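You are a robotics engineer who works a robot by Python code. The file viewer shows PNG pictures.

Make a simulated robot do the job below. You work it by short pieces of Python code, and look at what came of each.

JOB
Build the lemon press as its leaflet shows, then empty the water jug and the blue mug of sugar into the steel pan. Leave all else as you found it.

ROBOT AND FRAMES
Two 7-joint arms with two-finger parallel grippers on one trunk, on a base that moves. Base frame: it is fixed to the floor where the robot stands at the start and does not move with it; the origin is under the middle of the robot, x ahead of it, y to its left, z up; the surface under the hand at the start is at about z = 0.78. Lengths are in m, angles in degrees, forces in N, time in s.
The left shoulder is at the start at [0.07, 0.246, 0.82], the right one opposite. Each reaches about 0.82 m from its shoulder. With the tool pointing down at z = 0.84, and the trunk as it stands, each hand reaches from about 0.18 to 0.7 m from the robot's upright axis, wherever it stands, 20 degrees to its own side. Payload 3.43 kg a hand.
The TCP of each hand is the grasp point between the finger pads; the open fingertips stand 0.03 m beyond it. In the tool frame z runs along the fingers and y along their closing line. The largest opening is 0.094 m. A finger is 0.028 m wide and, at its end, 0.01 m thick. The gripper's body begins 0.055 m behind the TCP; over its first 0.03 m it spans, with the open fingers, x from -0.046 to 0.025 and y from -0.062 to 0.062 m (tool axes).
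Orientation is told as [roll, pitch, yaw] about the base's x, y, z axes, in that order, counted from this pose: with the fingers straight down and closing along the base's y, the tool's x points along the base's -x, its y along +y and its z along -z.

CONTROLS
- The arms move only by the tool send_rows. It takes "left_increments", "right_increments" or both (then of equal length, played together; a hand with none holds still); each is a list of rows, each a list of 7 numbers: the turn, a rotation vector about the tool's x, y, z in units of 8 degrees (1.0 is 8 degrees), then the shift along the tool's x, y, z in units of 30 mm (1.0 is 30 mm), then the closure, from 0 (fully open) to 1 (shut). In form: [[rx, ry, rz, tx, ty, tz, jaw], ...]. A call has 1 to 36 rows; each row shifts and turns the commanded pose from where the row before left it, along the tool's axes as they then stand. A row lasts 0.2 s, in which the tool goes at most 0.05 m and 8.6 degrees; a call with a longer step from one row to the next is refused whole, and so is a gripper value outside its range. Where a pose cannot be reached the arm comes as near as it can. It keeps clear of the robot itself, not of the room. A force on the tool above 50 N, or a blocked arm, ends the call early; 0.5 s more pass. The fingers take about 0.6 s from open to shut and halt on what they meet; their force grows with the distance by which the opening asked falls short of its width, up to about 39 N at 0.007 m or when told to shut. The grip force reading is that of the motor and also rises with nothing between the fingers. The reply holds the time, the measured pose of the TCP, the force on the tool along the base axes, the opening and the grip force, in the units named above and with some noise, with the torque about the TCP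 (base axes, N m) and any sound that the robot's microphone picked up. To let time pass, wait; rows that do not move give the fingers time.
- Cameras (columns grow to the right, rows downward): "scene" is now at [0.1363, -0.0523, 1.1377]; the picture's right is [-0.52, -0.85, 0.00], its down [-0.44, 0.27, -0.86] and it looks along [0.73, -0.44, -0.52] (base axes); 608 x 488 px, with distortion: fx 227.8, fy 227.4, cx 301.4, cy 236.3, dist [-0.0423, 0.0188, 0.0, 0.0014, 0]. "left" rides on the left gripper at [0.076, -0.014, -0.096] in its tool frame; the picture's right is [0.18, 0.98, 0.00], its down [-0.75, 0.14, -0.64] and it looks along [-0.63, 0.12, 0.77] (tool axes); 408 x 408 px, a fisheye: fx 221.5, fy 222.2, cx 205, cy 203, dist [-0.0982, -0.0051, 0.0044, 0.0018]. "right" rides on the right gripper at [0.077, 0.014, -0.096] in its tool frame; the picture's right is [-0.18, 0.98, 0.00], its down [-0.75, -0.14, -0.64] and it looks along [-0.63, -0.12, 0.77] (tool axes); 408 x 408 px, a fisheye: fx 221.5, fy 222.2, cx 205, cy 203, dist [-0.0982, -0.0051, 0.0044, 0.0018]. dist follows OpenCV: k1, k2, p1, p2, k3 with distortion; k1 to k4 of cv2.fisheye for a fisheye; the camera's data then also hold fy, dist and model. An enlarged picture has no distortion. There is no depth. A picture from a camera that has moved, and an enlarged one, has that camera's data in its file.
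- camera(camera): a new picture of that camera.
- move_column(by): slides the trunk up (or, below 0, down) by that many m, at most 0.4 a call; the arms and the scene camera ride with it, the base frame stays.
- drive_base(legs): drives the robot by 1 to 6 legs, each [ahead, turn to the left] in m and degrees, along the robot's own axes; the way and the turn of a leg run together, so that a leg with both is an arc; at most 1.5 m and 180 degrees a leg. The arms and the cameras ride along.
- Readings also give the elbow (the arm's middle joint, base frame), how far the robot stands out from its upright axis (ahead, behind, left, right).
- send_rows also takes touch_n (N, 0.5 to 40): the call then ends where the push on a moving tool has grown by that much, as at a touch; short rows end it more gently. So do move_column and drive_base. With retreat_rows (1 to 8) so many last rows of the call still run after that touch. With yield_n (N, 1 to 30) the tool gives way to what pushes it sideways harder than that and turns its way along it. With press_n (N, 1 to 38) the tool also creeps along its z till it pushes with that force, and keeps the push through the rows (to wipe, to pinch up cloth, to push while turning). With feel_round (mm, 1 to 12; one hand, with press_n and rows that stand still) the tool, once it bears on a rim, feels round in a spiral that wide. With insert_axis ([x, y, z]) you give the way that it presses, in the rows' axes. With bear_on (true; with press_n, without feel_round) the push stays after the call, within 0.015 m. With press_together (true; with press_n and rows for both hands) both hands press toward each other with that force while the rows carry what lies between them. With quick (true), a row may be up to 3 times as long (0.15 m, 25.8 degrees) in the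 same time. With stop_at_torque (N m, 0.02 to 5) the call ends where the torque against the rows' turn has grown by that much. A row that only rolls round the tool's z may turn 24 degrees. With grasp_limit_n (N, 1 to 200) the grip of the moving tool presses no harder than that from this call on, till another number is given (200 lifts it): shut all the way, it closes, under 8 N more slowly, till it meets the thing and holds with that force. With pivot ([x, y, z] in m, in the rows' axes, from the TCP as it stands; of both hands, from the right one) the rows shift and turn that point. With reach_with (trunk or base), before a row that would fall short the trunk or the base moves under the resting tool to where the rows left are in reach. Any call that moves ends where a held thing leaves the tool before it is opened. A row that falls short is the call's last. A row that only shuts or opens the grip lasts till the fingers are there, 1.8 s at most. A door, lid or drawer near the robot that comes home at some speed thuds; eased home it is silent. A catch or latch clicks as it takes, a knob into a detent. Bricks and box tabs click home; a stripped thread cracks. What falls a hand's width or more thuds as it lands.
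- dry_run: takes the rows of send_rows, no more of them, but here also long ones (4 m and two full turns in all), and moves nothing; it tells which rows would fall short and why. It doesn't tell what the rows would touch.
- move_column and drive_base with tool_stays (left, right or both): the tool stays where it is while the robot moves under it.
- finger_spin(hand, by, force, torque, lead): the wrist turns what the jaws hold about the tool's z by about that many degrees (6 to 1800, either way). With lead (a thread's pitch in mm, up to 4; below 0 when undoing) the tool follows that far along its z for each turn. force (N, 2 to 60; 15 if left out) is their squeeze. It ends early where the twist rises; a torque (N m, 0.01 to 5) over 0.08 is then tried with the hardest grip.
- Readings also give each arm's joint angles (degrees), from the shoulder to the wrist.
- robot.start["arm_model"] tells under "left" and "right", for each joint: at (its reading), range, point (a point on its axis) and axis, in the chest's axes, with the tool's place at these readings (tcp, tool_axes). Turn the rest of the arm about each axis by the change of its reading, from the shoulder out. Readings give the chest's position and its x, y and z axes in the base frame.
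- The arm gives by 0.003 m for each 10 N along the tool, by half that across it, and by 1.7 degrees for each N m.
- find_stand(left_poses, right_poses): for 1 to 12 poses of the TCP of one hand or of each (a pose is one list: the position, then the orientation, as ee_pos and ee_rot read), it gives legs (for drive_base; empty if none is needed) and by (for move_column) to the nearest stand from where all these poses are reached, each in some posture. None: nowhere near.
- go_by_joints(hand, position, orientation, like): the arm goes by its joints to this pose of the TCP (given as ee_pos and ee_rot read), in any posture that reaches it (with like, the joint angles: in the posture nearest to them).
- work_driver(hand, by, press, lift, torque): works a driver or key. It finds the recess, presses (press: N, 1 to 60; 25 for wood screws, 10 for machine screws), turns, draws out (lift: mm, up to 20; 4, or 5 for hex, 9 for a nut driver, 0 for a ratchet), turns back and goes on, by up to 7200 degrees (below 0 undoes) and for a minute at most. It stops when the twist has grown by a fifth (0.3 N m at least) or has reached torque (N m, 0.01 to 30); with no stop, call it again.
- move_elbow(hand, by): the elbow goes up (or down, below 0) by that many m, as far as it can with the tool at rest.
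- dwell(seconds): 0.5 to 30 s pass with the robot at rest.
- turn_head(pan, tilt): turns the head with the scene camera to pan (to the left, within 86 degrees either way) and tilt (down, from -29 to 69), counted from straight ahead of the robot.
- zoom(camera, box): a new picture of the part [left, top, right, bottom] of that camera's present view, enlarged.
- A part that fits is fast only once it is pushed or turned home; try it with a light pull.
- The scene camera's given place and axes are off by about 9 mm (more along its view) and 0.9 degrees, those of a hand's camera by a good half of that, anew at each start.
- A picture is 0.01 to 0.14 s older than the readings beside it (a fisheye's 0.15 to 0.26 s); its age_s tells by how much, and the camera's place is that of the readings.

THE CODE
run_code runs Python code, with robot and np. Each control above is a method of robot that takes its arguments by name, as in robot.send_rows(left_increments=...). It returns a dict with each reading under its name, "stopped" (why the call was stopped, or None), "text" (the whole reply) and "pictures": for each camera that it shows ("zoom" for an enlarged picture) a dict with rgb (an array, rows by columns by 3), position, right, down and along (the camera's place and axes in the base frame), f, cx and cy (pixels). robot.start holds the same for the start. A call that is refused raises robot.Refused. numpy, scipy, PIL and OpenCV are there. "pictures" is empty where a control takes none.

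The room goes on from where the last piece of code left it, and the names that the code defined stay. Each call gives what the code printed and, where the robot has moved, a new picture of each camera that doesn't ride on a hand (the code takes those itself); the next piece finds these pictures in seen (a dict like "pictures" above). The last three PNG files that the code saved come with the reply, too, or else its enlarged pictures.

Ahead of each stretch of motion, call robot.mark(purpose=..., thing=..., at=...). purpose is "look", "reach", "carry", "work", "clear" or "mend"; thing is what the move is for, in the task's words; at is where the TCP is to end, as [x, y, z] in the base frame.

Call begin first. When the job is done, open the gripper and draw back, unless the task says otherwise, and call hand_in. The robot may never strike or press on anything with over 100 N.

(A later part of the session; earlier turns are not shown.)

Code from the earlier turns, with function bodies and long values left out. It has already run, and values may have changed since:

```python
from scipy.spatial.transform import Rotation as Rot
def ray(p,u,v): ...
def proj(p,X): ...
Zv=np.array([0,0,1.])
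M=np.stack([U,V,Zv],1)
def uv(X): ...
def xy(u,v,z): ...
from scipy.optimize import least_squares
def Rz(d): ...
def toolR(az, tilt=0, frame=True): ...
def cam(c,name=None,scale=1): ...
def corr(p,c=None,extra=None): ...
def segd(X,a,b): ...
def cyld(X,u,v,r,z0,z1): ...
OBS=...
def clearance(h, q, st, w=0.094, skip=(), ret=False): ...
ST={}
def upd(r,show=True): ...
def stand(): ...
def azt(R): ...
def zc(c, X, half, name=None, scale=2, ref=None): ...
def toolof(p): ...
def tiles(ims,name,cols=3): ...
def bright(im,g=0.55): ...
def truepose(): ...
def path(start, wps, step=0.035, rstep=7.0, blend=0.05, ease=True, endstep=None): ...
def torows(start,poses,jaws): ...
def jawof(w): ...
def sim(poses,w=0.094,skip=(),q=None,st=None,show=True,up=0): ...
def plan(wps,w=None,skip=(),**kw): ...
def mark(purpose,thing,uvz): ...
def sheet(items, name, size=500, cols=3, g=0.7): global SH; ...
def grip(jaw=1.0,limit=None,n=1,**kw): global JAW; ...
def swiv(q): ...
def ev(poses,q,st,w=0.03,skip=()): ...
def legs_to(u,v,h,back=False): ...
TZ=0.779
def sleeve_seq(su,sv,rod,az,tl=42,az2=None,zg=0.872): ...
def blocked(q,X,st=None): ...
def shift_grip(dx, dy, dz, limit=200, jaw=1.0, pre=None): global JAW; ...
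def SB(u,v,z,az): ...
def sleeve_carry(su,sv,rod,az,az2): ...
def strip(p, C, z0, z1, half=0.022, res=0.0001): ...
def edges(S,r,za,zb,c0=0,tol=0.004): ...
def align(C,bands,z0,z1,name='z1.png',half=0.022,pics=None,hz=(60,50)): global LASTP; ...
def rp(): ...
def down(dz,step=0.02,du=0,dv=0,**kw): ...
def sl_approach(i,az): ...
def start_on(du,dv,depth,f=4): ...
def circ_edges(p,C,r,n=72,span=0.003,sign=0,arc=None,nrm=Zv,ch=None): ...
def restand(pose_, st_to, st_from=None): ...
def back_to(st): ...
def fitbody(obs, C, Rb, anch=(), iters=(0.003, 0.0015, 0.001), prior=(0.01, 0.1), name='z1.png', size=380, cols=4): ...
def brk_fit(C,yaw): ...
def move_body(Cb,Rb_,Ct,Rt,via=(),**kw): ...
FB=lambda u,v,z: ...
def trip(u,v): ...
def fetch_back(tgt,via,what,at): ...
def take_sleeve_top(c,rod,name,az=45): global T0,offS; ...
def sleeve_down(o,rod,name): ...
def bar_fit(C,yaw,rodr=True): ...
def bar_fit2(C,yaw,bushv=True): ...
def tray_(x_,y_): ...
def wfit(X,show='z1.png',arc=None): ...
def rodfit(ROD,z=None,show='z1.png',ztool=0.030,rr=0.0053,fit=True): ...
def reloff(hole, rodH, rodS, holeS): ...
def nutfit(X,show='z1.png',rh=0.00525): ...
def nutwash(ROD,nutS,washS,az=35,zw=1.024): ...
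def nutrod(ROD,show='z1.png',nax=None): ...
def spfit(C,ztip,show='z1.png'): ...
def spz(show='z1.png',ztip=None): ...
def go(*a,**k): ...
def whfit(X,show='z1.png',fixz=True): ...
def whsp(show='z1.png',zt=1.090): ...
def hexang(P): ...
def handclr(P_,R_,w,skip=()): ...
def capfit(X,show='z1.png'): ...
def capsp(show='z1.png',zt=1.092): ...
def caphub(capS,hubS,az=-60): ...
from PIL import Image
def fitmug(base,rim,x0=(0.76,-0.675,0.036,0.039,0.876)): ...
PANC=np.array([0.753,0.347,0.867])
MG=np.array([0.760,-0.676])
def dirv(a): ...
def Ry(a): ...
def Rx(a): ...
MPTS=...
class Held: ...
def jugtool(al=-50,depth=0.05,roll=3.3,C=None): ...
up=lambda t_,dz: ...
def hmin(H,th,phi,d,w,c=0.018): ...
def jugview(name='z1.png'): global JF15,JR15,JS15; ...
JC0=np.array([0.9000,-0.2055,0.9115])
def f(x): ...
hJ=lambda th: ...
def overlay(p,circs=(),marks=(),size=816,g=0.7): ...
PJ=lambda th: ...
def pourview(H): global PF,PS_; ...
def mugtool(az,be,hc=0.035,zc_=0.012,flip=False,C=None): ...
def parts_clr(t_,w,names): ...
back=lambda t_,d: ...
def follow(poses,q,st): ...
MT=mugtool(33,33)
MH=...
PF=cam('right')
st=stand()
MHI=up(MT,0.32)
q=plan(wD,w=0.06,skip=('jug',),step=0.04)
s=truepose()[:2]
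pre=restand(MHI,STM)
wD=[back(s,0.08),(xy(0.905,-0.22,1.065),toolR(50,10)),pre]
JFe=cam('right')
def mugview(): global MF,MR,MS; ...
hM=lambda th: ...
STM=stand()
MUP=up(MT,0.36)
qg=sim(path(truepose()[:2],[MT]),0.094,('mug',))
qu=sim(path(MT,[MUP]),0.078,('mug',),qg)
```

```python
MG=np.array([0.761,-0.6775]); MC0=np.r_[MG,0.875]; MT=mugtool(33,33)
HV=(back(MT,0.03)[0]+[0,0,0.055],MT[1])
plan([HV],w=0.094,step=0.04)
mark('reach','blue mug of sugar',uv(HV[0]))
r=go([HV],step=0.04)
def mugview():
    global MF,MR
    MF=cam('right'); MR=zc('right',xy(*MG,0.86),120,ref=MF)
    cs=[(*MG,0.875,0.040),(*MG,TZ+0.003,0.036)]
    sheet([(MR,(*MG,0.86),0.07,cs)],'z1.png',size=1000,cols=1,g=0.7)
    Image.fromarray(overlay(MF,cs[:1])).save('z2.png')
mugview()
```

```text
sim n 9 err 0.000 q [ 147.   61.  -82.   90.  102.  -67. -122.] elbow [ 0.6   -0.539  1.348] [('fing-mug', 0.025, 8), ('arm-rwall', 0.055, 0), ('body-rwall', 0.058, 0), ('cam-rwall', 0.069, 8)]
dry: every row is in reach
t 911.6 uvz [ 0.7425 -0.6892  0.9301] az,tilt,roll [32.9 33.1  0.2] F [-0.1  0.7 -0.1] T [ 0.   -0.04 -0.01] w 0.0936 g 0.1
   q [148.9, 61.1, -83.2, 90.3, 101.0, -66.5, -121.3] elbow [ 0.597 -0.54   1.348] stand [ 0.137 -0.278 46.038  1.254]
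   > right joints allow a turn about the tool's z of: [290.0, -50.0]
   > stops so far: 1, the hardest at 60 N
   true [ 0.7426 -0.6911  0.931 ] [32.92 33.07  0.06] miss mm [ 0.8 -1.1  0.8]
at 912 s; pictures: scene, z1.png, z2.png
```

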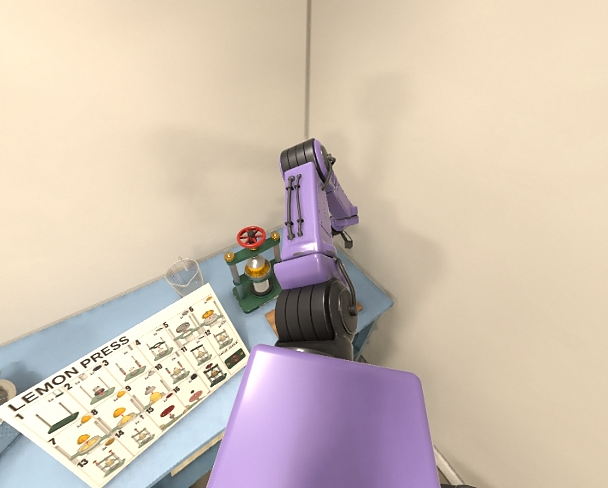

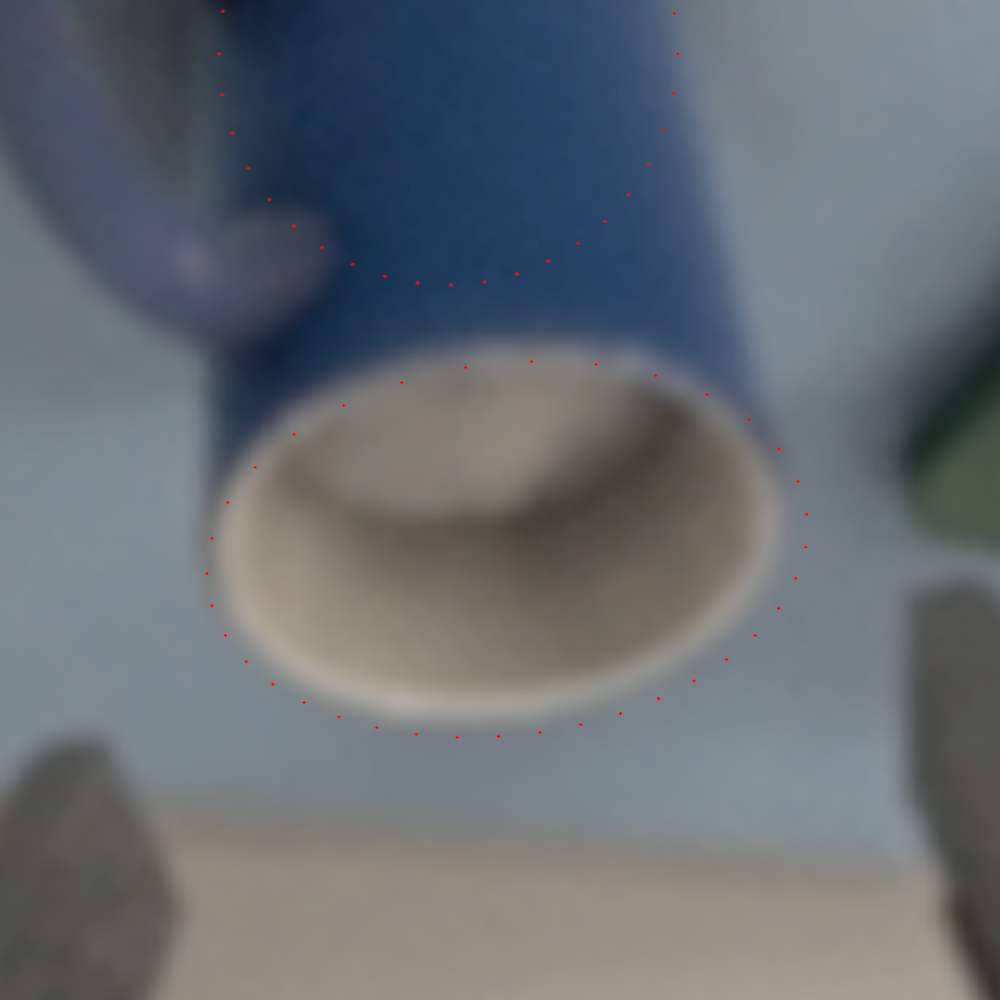

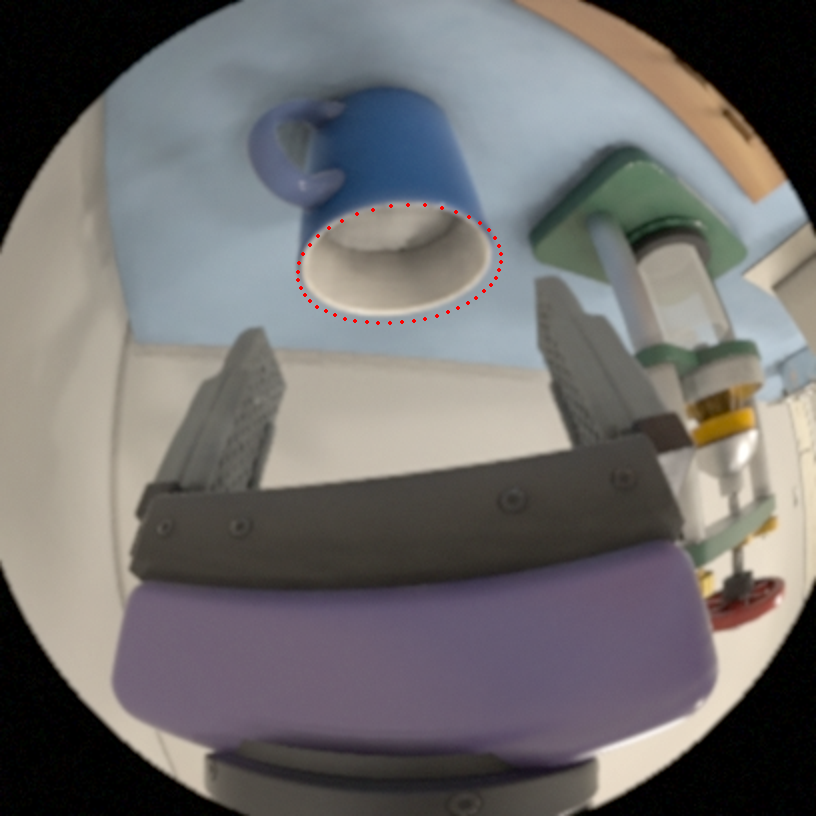

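```python
MG=np.array([0.7615,-0.6787]); MC0=np.r_[MG,0.874]
q_=corr(MF)
def oncyl(px,py,r):
    d=uv(ray(q_,px/2,py/2)); O=uv(q_['position']); ts=np.linspace(0.03,0.3,2700); X=O+ts[:,None]*d; i=np.argmax(np.hypot(*(X[:,:2]-MG).T)<r); X=X[i]; return round(np.degrees(np.arctan2(X[1]-MG[1],X[0]-MG[0])),1),X[2].round(3)
print(oncyl(328,182,0.040),oncyl(328,111,0.038))
for a in (-115,-120):
    n=np.cross(dirv(a),Zv); O=uv(q_['position'])
    o=[]
    for px,py in [(300,203),(270,188),(250,150),(262,115),(290,100)]:
        d=uv(ray(q_,px/2,py/2)); X=O+d*((np.r_[MG,0]-O)@n/(d@n)); o.append((np.hypot(*(X[:2]-MG)).round(3),X[2].round(3)))
    print(a,o)
MT=mugtool(33,33,hc=0.036); s=truepose()[:2]
ps=path(s,[MT],step=0.01,ease=False)
print([parts_clr(t_,0.0936,['mug'])[:2] for t_ in ps[2::2]])
```

```text
(np.float64(-121.9), np.float64(0.852)) (np.float64(-115.4), np.float64(0.788))
-115 [(np.float64(0.048), np.float64(0.865)), (np.float64(0.061), np.float64(0.864)), (np.float64(0.073), np.float64(0.849)), (np.float64(0.072), np.float64(0.822)), (np.float64(0.061), np.float64(0.798))]
-120 [(np.float64(0.052), np.float64(0.87)), (np.float64(0.065), np.float64(0.871)), (np.float64(0.076), np.float64(0.858)), (np.float64(0.075), np.float64(0.834)), (np.float64(0.064), np.float64(0.809))]
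[[('fing-mug', 0.007), ('body-mug', 0.067)], [('fing-mug', 0.007), ('body-mug', 0.049)], [('fing-mug', 0.007), ('body-mug', 0.031)], [('fing-mug', 0.007), ('body-mug', 0.013)]]
at 912 s; pictures: none, as the robot has not moved
```

```python
mark('reach','blue mug of sugar',uv(MT[0]))
r=go([MT],step=0.02,endstep=0.004,start=s,hold=2); print(ST['right_mean force'])
MF=cam('right'); Image.fromarray(overlay(MF,[(*MG,0.873,0.039)])).save('z2.png')
```

```text
t 913.5 uvz [ 0.7569 -0.6807  0.8491] az,tilt,roll [32.8 33.   0.1] F [ 1.   0.4 -0.1] T [ 0.    0.   -0.02] w 0.0936 g 0.0
   q [146.5, 74.4, -72.1, 79.6, 95.9, -55.7, -126.1] elbow [ 0.593 -0.571  1.29 ] stand [ 0.137 -0.278 46.038  1.254]
   > right joints allow a turn about the tool's z of: [300.0, -40.0]
   > stops so far: 1, the hardest at 60 N
   true [ 0.7564 -0.6822  0.849 ] [32.88 33.08  0.1 ] miss mm [0.4 0.1 0.9]
[0.37, 0.09, -0.18]
at 914 s; pictures: scene, z2.png
```

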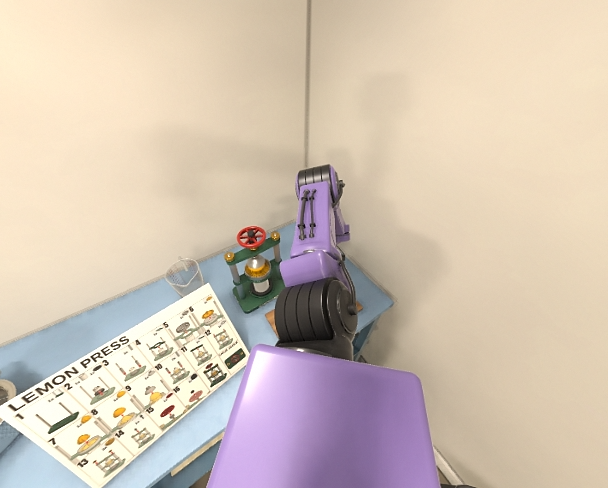

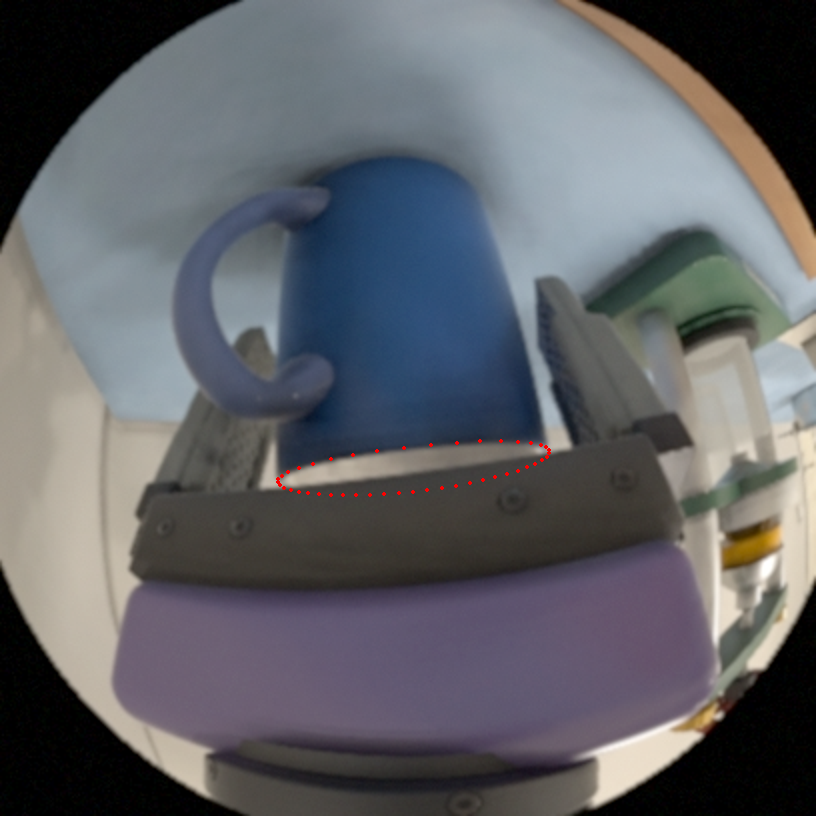

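```python
r=grip(1.0)
MG0=truepose()[:2]; print(uv(MG0[0]).round(4),azt(MG0[1]).round(2)); MFa=cam('right')
MH=Held(MC0,Rz(azt(MG0[1])[0]),MG0,np.vstack([MPTS,[np.r_[r_*dirv(-150)[:2],z] for r_,z in ((0.07,-0.008),(0.08,-0.03),(0.06,-0.06))]]),(0.038,0,0))
assert ST['right_grip_force']>30 and 0.07<ST['right_width']<0.083
MUP=up(MG0,0.345); plan([MUP],skip=('mug',))
mark('carry','blue mug of sugar',uv(MUP[0]))
r=go([MUP],step=0.03,start=MG0,hold=3); print(ST['right_mean force'])
MFb=cam('right'); tiles([overlay(p) for p in (MFa,MFb)],'z2.png',2)
```

```text
t 914.6 uvz [ 0.7569 -0.6809  0.8492] az,tilt,roll [33.1 33.2 -0.1] F [-0.   0.4  1.2] T [0.16 0.11 0.02] w 0.0824 g 38.6
   q [146.5, 74.5, -72.1, 79.4, 95.9, -56.0, -126.3] elbow [ 0.593 -0.571  1.29 ] stand [ 0.137 -0.278 46.038  1.254]
   > right joints allow a turn about the tool's z of: [300.0, -40.0]
   > stops so far: 1, the hardest at 60 N
[ 0.7577 -0.6821  0.8486] [33.13 33.21  0.07]
sim n 13 err 0.000 q [ 157.   30. -101.   94.   91.  -90.  -88.] elbow [ 0.545 -0.452  1.474] [('cam-tray', 0.057, 0), ('arm-rwall', 0.063, 12), ('body-rwall', 0.067, 0), ('cam-rwall', 0.076, 0)]
dry: every row is in reach
t 918.7 uvz [ 0.7569 -0.6793  1.1916] az,tilt,roll [33.1 33.1 -0.1] F [ 0.4  0.1 -4.9] T [-0.01  0.03 -0.03] w 0.0823 g 38.8
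   q [156.5, 29.1, -100.6, 95.1, 91.6, -89.4, -88.3] elbow [ 0.546 -0.45   1.475] stand [ 0.137 -0.277 46.038  1.252]
   > right joints allow a turn about the tool's z of: [260.0, -80.0]
   > stops so far: 1, the hardest at 60 N
   true [ 0.7582 -0.6806  1.1916] [33.03 33.12 -0.02] miss mm [ 0.5  1.5 -2. ]
[-0.05, 0.17, -4.84]
at 919 s; pictures: scene, z2.png
```

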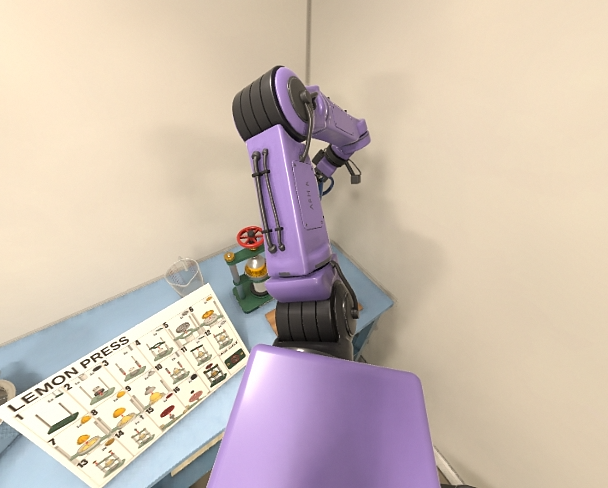

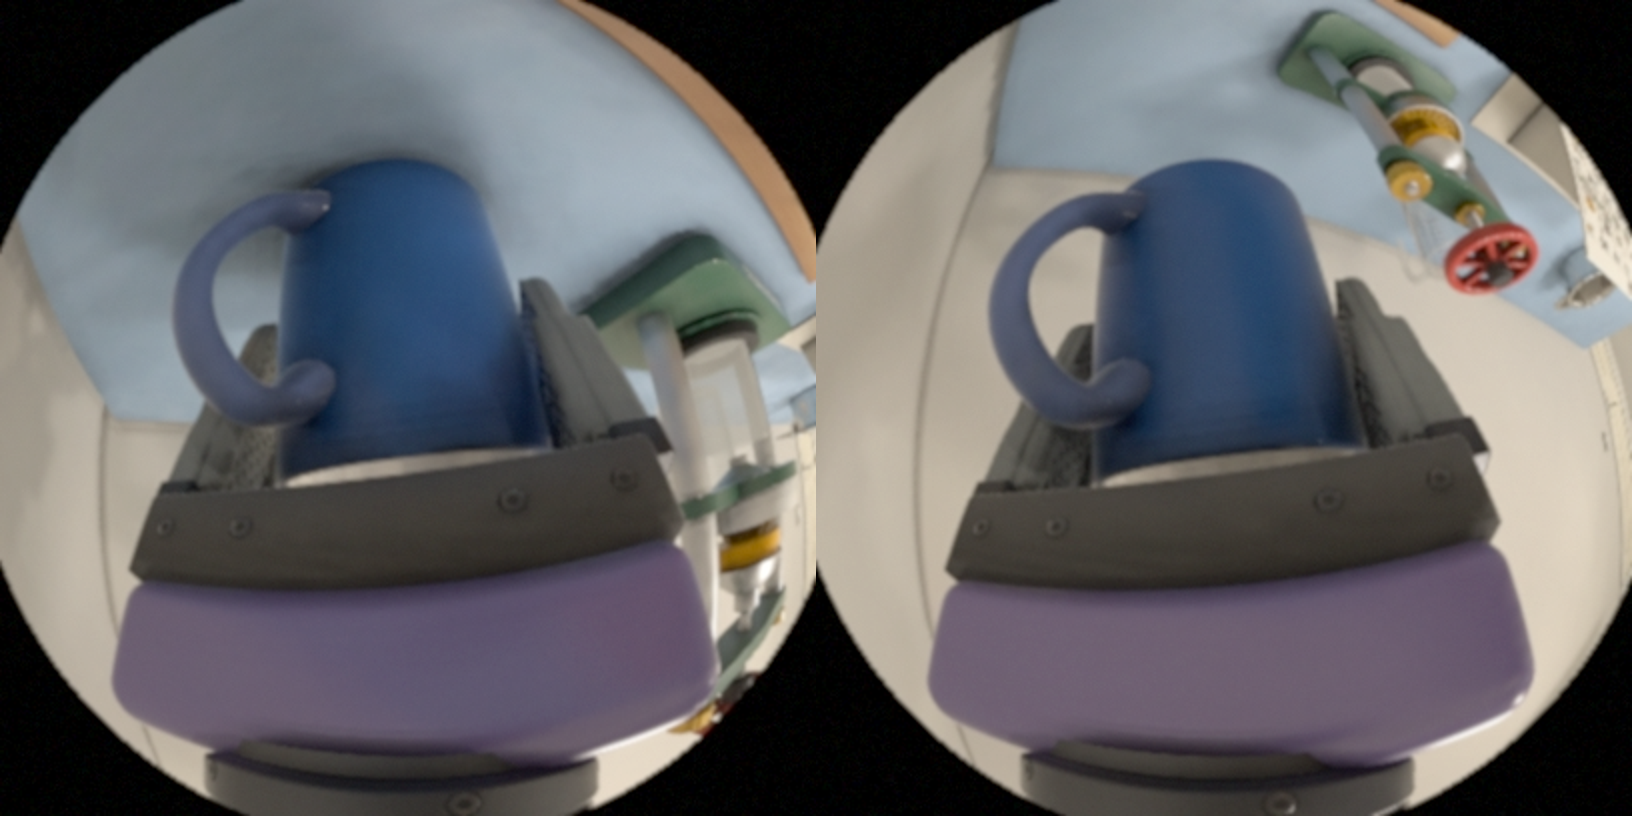

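```python
STM=stand(); lg=legs_to(0.129,0.205,91)[:2]; print(lg)
mark('carry','blue mug of sugar',uv(restand(MUP,STM,(0.129,0.205,91,STM[3]))[0]))
upd(robot.drive_base(legs=lg))
s=truepose()[:2]; MCAR=s; STP=stand(); print(MH.obj(s)[0].round(3))
MFc=cam('right'); Image.fromarray(overlay(MFc,[(*PANC,0.0995)])).save('z2.png')
hM=lambda th: float(np.interp(th,[0,30,50,60,70,80,95,120,130,140,150],[0.125,0.108,0.084,0.069,0.054,0.038,0.03,0.03,0.034,0.048,0.07]))
PM=lambda th: MH.pour(th,95,0.012,hM(th))
wA=[PM(th) for th in (22,35,45,55)]
ps=path(s,wA,step=0.03,rstep=5); rest=[PM(th) for th in range(61,146,6)]
print(len(ps),ev(ps+rest,np.array(ST['right_joint angles']),STP,0.082,('mug',)),MH.clr(ps+rest,('mug',)))
print(robot.dry_run(right_increments=torows(s,ps+rest,[1.0]*(len(ps)+len(rest))))['text'])
```

```text
[[0, 44.948257704171226], [0.48238654797839386, 0]]
t 927.7 uvz [0.8593 0.281  1.1919] az,tilt,roll [77.2 33.1 -0.2] F [ 0.8 -0.  -4.7] T [-0.02 -0.01  0.03] w 0.0823 g 39.3
   q [156.7, 29.1, -100.6, 95.0, 91.4, -89.4, -88.2] elbow [0.546 0.3   1.474] stand [ 0.135  0.137 90.194  1.254]
   STOPPED: stopped in leg 2: the robot was blocked (the scanner: something stands in the base's way); the commanded pose is now the measured one
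   > stops so far: 2, the hardest at 60 N
   > stopped in leg 2: the robot was blocked (the scanner: something stands in the base's way); the commanded pose is now the measured one
[0.86  0.285 1.216]
17 ('err 0.000 q6min 55 lim (15, 1) clr 0.017 cam-pan sw -86..-29', array([  57.7756,   15.8753,  -59.8755,   46.5935,   55.6676, -143.6115,   -2.9652])) [('pan', (0.022, 13)), ('table', (0.11, 13)), ('back', (0.128, 0)), ('leaflet', (0.159, 17))]
every row is in reach
at 928 s; pictures: scene, z2.png
```

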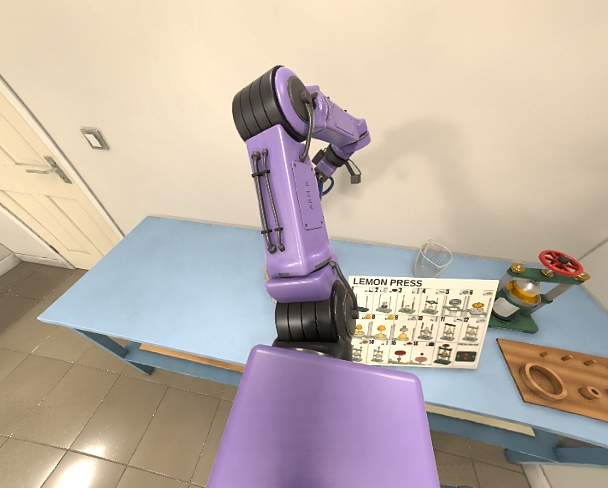

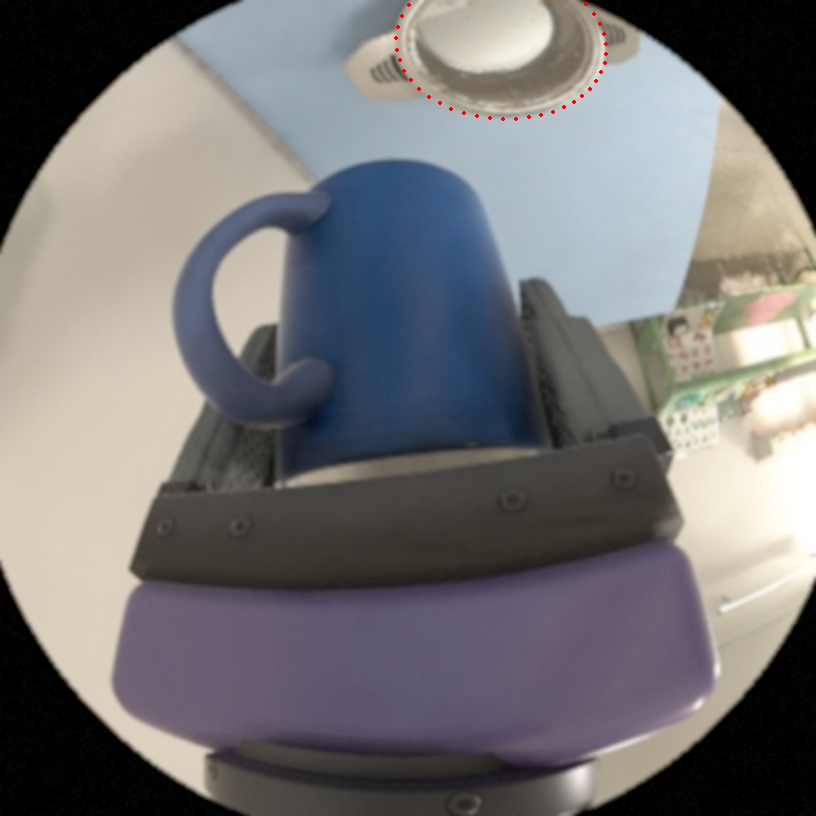

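```python
PM=lambda th: MH.pour(th,103,0.012,hM(th))
wA=[PM(th) for th in (20,32,42,52)]
ps=path(s,wA,step=0.03,rstep=5); rest=[PM(th) for th in range(58,146,6)]
print(len(ps),ev(ps+rest,np.array(ST['right_joint angles']),STP,0.082,('mug',)),MH.clr(ps+rest,('mug',)))
t_=robot.dry_run(right_increments=torows(s,ps+rest,[1.0]*(len(ps)+len(rest))))['text']; print(t_); assert 'every row' in t_
mark('work','blue mug of sugar',uv(PM(52)[0]))
r=go(wA,step=0.03,rstep=5,endstep=0.005,start=s)
pourview(MH)
```

```text
17 ('err 0.000 q6min 53 lim (15, 1) clr 0.018 cam-pan sw -93..-29', array([  56.381 ,    7.4784,  -67.1058,   56.5881,   48.8014, -124.0149,  -16.9503])) [('pan', (0.022, 14)), ('table', (0.11, 14)), ('back', (0.127, 0)), ('leaflet', (0.167, 23))]
every row is in reach
t 931.7 uvz [0.7662 0.2912 0.9667] az,tilt,roll [102.8 -18.7   0.1] F [-0.4  0.5 -4.6] T [ 0.07  0.02 -0.02] w 0.0825 g 38.4
   q [106.8, 16.7, -66.7, 109.3, 78.5, -54.8, -107.3] elbow [0.488 0.469 1.318] stand [ 0.135  0.139 90.194  1.25 ]
   > right joints allow a turn about the tool's z of: [280.0, -140.0]
   > stops so far: 2, the hardest at 60 N
   true [0.7674 0.2895 0.968 ] [102.78 -18.79  -0.01] miss mm [ 0.5 -0.7  1.8]
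lip-pan [ 0.003 -0.012  0.083] tilt 52.0
at 932 s; pictures: scene, z2.png
```

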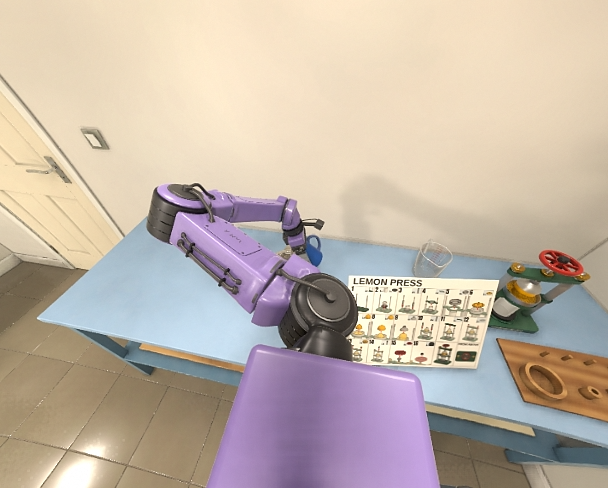

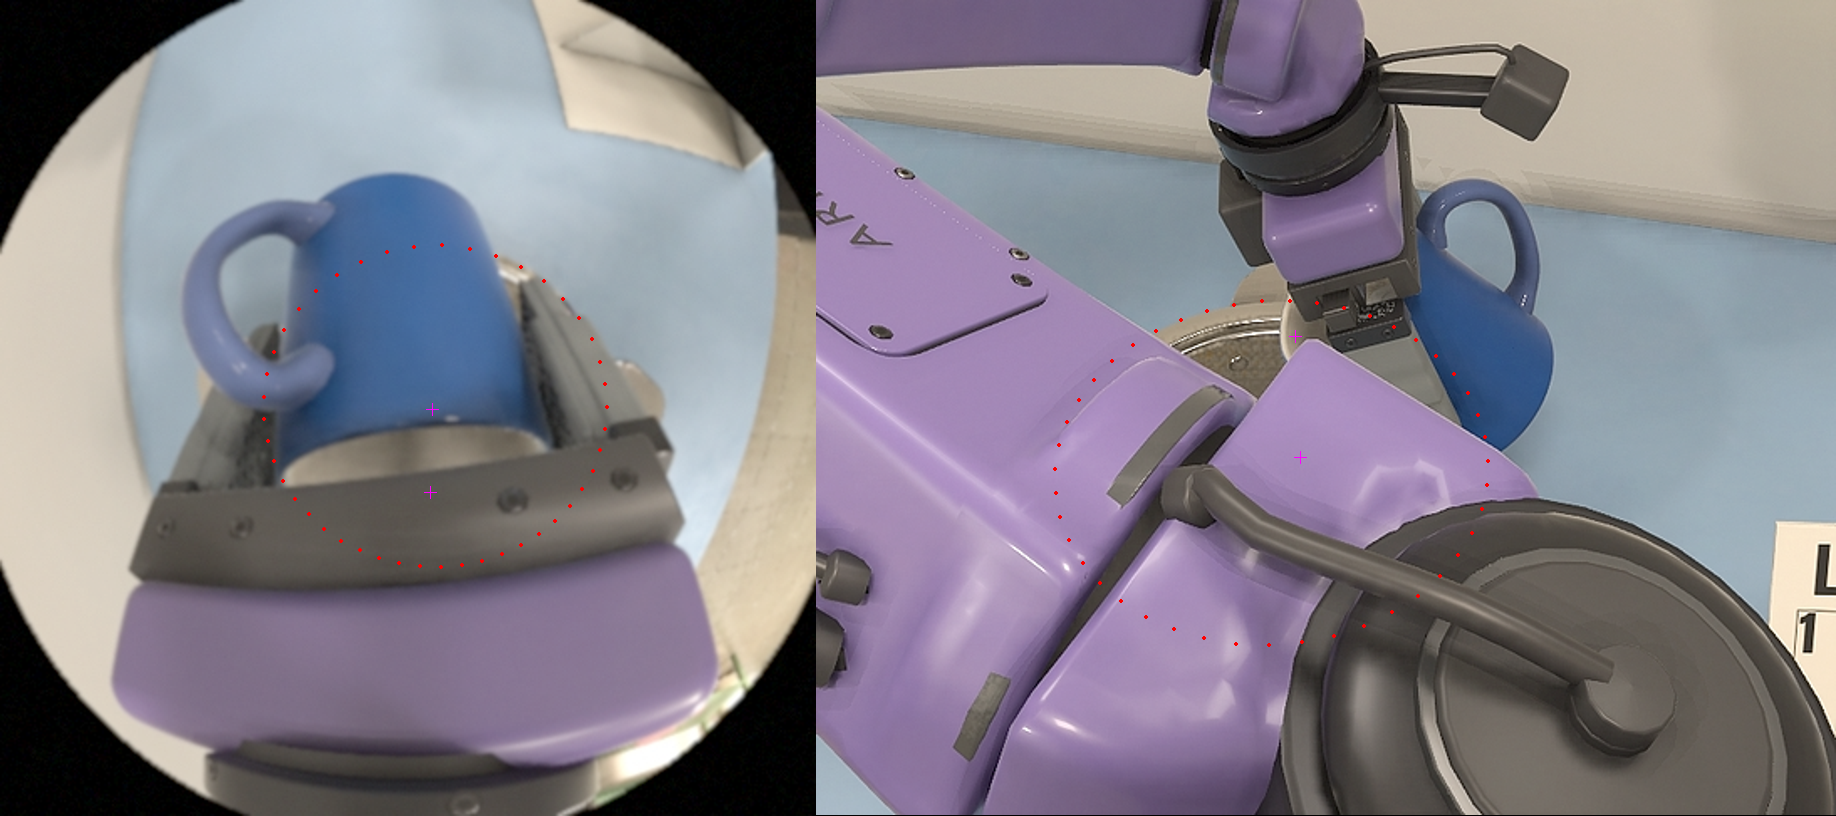

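```python
PF2=cam('right')
def big(p,box=(150,140,620,520),k=2):
    im=Image.fromarray(bright(p['rgb'],0.7)).resize((816,816),Image.BICUBIC).crop(box); return np.array(im.resize((im.size[0]*k,im.size[1]*k),Image.BICUBIC))
Image.fromarray(np.hstack([big(MFc),big(PF2)])).save('z1.png')
print(np.abs(PF2['rgb'].astype(int)-PF['rgb']).mean(), ST['right_wrist_torque'])
```

```text
5.186917291426375 [0.07, -0.01, -0.02]
at 932 s; pictures: z1.png
```

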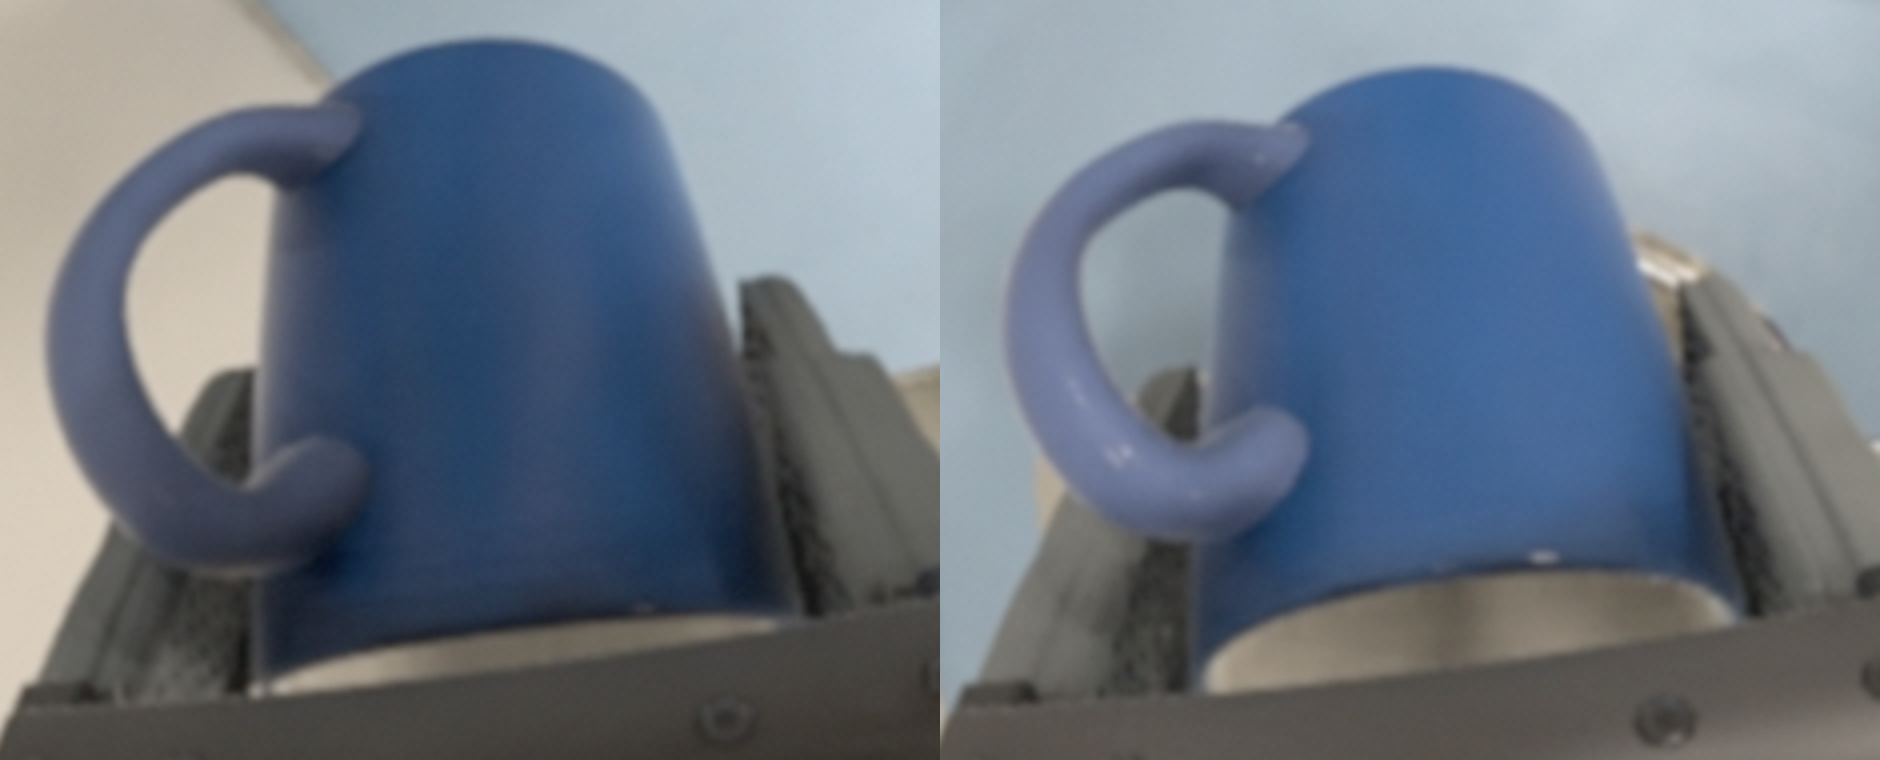

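```python
px=lambda x,y:((x/2+150)/2-0.5,(y/2+140)/2-0.5)
def mug_local(p,x,y,H,rfun):
    q_=corr(p); C,Ro=H.obj(toolof(p)); d=Ro.T@uv(ray(q_,*px(x,y))); O=Ro.T@(uv(q_['position'])-C)
    ts=np.linspace(0.02,0.25,4600); X=O+ts[:,None]*d; dd=np.hypot(X[:,0],X[:,1])-rfun(X[:,2]); i=np.argmax(dd<0) if (dd<0).any() else dd.argmin(); return X[i]
rf=lambda z:0.0392+0.02*z
bef=[(490,39),(570,619),(368,480),(360,120)]; aft=[(490,67),(566,571),(369,447),(368,140)]
XL=np.array([mug_local(MFc,*b_,MH,rf) for b_ in bef]); print(XL.round(4))
def fitslip(p,aft):
    q_=corr(p); C,Ro=MH.obj(toolof(p))
    def f(x):
        X=(XL@Ry(x[0]).T+[x[1],0,x[2]])@Ro.T+C
        return np.concatenate([np.array(proj(q_,xy(*a)))-px(*b_) for a,b_ in zip(X,aft)])
    s_=least_squares(f,[0,0,0],x_scale=[1,0.001,0.001]); a,dx,dz=s_.x
    A=np.eye(2)-Ry(a)[np.ix_([0,2],[0,2])]; print('slip deg',a.round(1),'shift',(s_.x[1:]*1e3).round(1),'pivot',np.linalg.solve(A,[dx,dz]).round(3),s_.fun.round(1)); return s_.x
SL=fitslip(PF2,aft)
```

```text
[[-0.0364  0.0086 -0.0886]
 [-0.0382  0.0089 -0.0002]
 [-0.0372 -0.0112 -0.0186]
 [-0.0357 -0.0119 -0.0764]]
slip deg -7.3 shift [-2.2  0.5] pivot [-0.005 -0.017] [ 2.  -0.3 -0.8  0.3 -0.3  0.2  1.5 -0.8]
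at 932 s; pictures: none, as the robot has not moved
```

```python
def slipped(SL):
    H=Held(MH.C0,MH.R0,MG0,MH.pts,MH.lip); H.p=Ry(SL[0]).T@(MH.p-[SL[1],0,SL[2]]); H.R=Ry(SL[0]).T@MH.R; return H
H2=slipped(SL); s=truepose()[:2]; C,Ro=H2.obj(s); piv=C+Ro@[-0.005,0,-0.017]; print(np.degrees(np.arccos(Ro[2,2])),(C+Ro@H2.lip-PANC).round(3),H2.clr([s],('mug',))[:1])
ax=dirv(103+90)
def about(s,piv,a,d=(0,0,0)):
    R_=Rot.from_rotvec(np.radians(a)*ax).as_matrix(); return (xy(*(piv+d+R_@(uv(s[0])-piv))),M@R_@M.T@s[1])
ps=[about(s,piv,a,np.array([0,0,-0.004])*a/15) for a in (1.5,4,7,10,12.5,14.2,15,15,15)]
r=robot.send_rows(right_increments=torows(s,ps,[1.0]*len(ps))); upd(r); print(ST['right_mean force'])
PF3=cam('right'); Image.fromarray(np.hstack([big(PF2),big(PF3)])).save('z1.png')
```

```text
44.69368855060673 [ 0.003 -0.01   0.088] [('pan', (0.021, 0))]
t 933.6 uvz [0.7659 0.289  0.9642] az,tilt,roll [102.9 -33.6   0.1] F [ 0.4 -0.1 -5.4] T [0.11 0.07 0.  ] w 0.0824 g 37.9
   q [94.5, 9.6, -66.1, 105.5, 72.1, -57.5, -92.0] elbow [0.454 0.49  1.267] stand [ 0.135  0.139 90.194  1.254]
   > right joints allow a turn about the tool's z of: [260.0, -160.0]
   > stops so far: 2, the hardest at 60 N
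[0.02, -0.4, -4.69]
at 934 s; pictures: scene, z1.png
```

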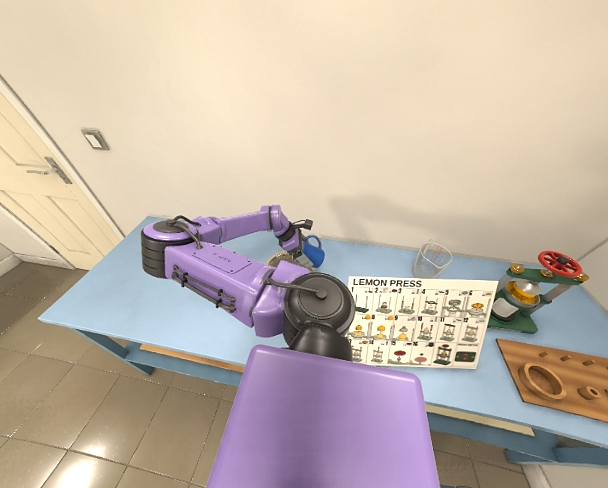

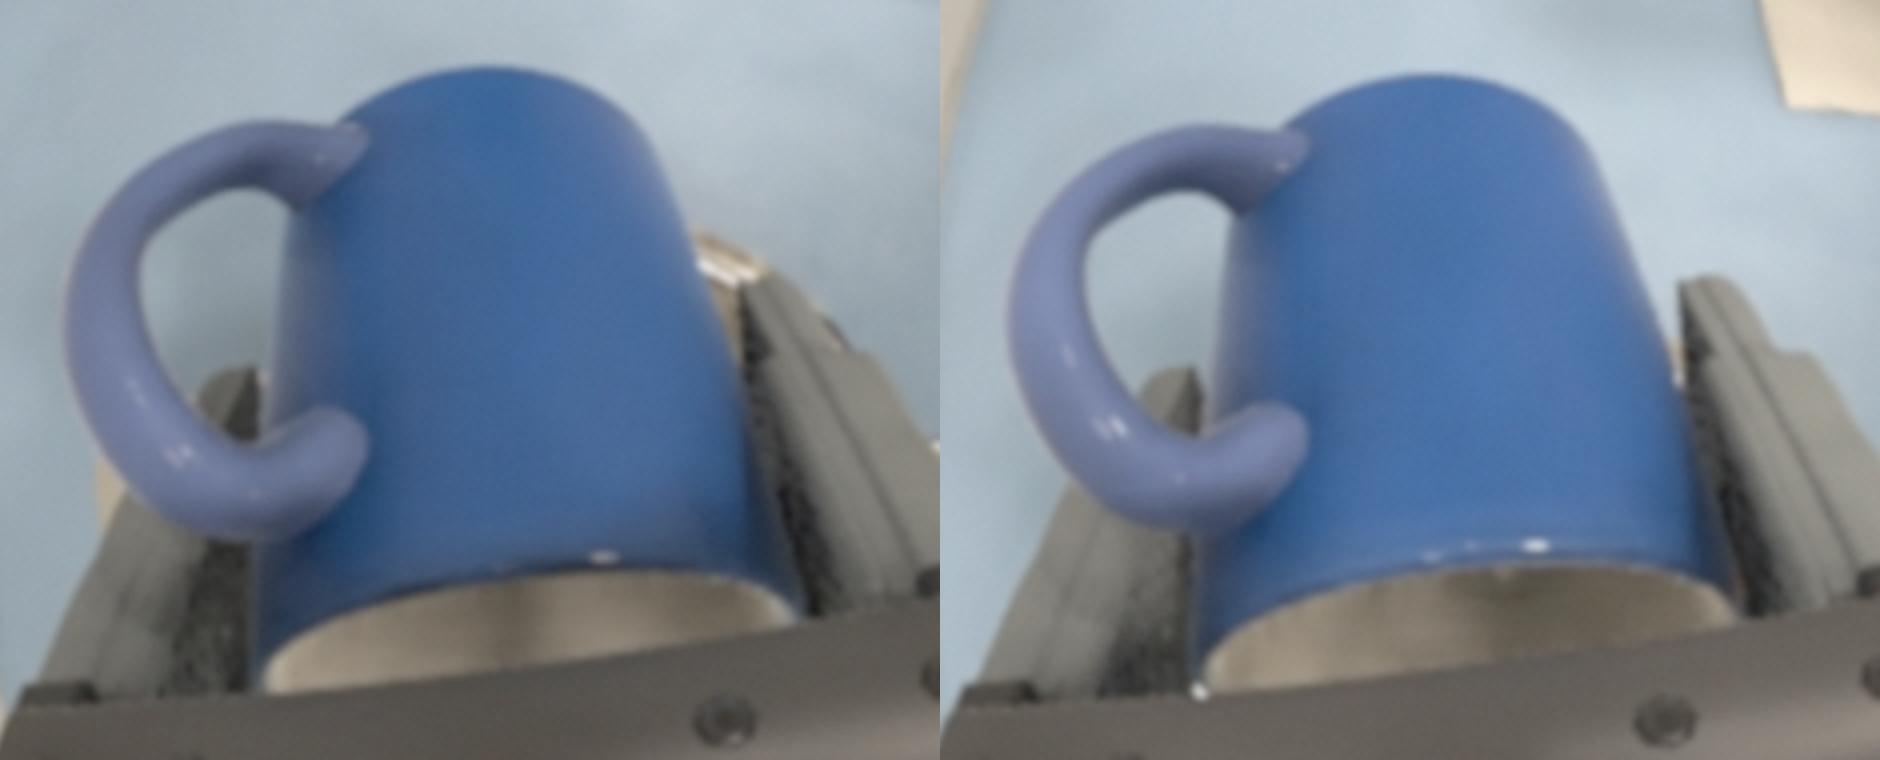

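```python
SL=fitslip(PF3,[(490,73),(566,564),(369,440),(369,145)])
H2=slipped(SL); s=truepose()[:2]; C,Ro=H2.obj(s); th0=np.degrees(np.arccos(Ro[2,2])); print(th0,(C+Ro@H2.lip-PANC).round(3))
print([(th,round(float(hmin(H2,th,103,0.012,0.082)),3)) for th in range(60,145,10)])
hM2=lambda th: float(np.interp(th,[0,30,45,58,70,80,95,110,120,130,140],[0.125,0.11,0.092,0.074,0.055,0.04,0.031,0.031,0.038,0.052,0.07]))
PM=lambda th: H2.pour(th,103,0.012,hM2(th))
ths=np.r_[th0+1.5,np.arange(th0+4,76,3),np.arange(77,100,2),100]; ps=[PM(t_) for t_ in ths]+[PM(100)]*3
rest=[PM(t_) for t_ in range(105,136,5)]
for k in (0.3,1.0,1.7): print(k,slipped(SL*k).clr(ps+rest,('mug',))[:1])
print(ev(ps+rest,np.array(ST['right_joint angles']),stand(),0.082,('mug',)))
t_=robot.dry_run(right_increments=torows(s,ps+rest,[1.0]*(len(ps)+len(rest))))['text']; print(t_); assert 'every row' in t_
mark('work','blue mug of sugar',uv(PM(134)[0]))
r=robot.send_rows(right_increments=torows(s,ps,[1.0]*len(ps))); upd(r); print(ST['right_mean force'])
pourview(H2); PF4=PF; Image.fromarray(np.hstack([big(PF3),big(PF4)])).save('z1.png')
```

```text
slip deg -8.8 shift [-3.   0.9] pivot [-0.007 -0.019] [ 2.4 -0.4 -1.2  0.1 -0.5  0.7  1.9 -1. ]
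57.99447136165413 [ 0.003 -0.014  0.074]
[(60, 0.066), (70, 0.051), (80, 0.033), (90, 0.024), (100, 0.024), (110, 0.024), (120, 0.024), (130, 0.039), (140, 0.066)]
0.3 [('pan', (0.027, 14))]
1.0 [('pan', (0.023, 1))]
1.7 [('pan', (0.017, 4))]
('err 0.000 q6min 58 lim (24, 2) clr 0.021 cam-pan sw -97..-73', array([  55.1612,    6.0998,  -69.7138,   59.5341,   48.7613, -122.3266,  -19.9172]))
every row is in reach
t 938.9 uvz [0.7602 0.3187 0.9458] az,tilt,roll [103.1 -75.6  -0.2] F [-0.2  0.7 -3.7] T [0.07 0.06 0.02] w 0.0778 g 38.4
   q [68.7, 1.5, -67.6, 80.9, 52.4, -85.5, -44.5] elbow [0.414 0.476 1.137] stand [ 0.135  0.138 90.189  1.251]
   > right joints allow a turn about the tool's z of: [220.0, -230.0]
   > stops so far: 2, the hardest at 60 N
[-0.47, 0.56, -4.52]
lip-pan [ 0.004 -0.012  0.03 ] tilt 100.2
at 940 s; pictures: scene, z2.png, z1.png
```

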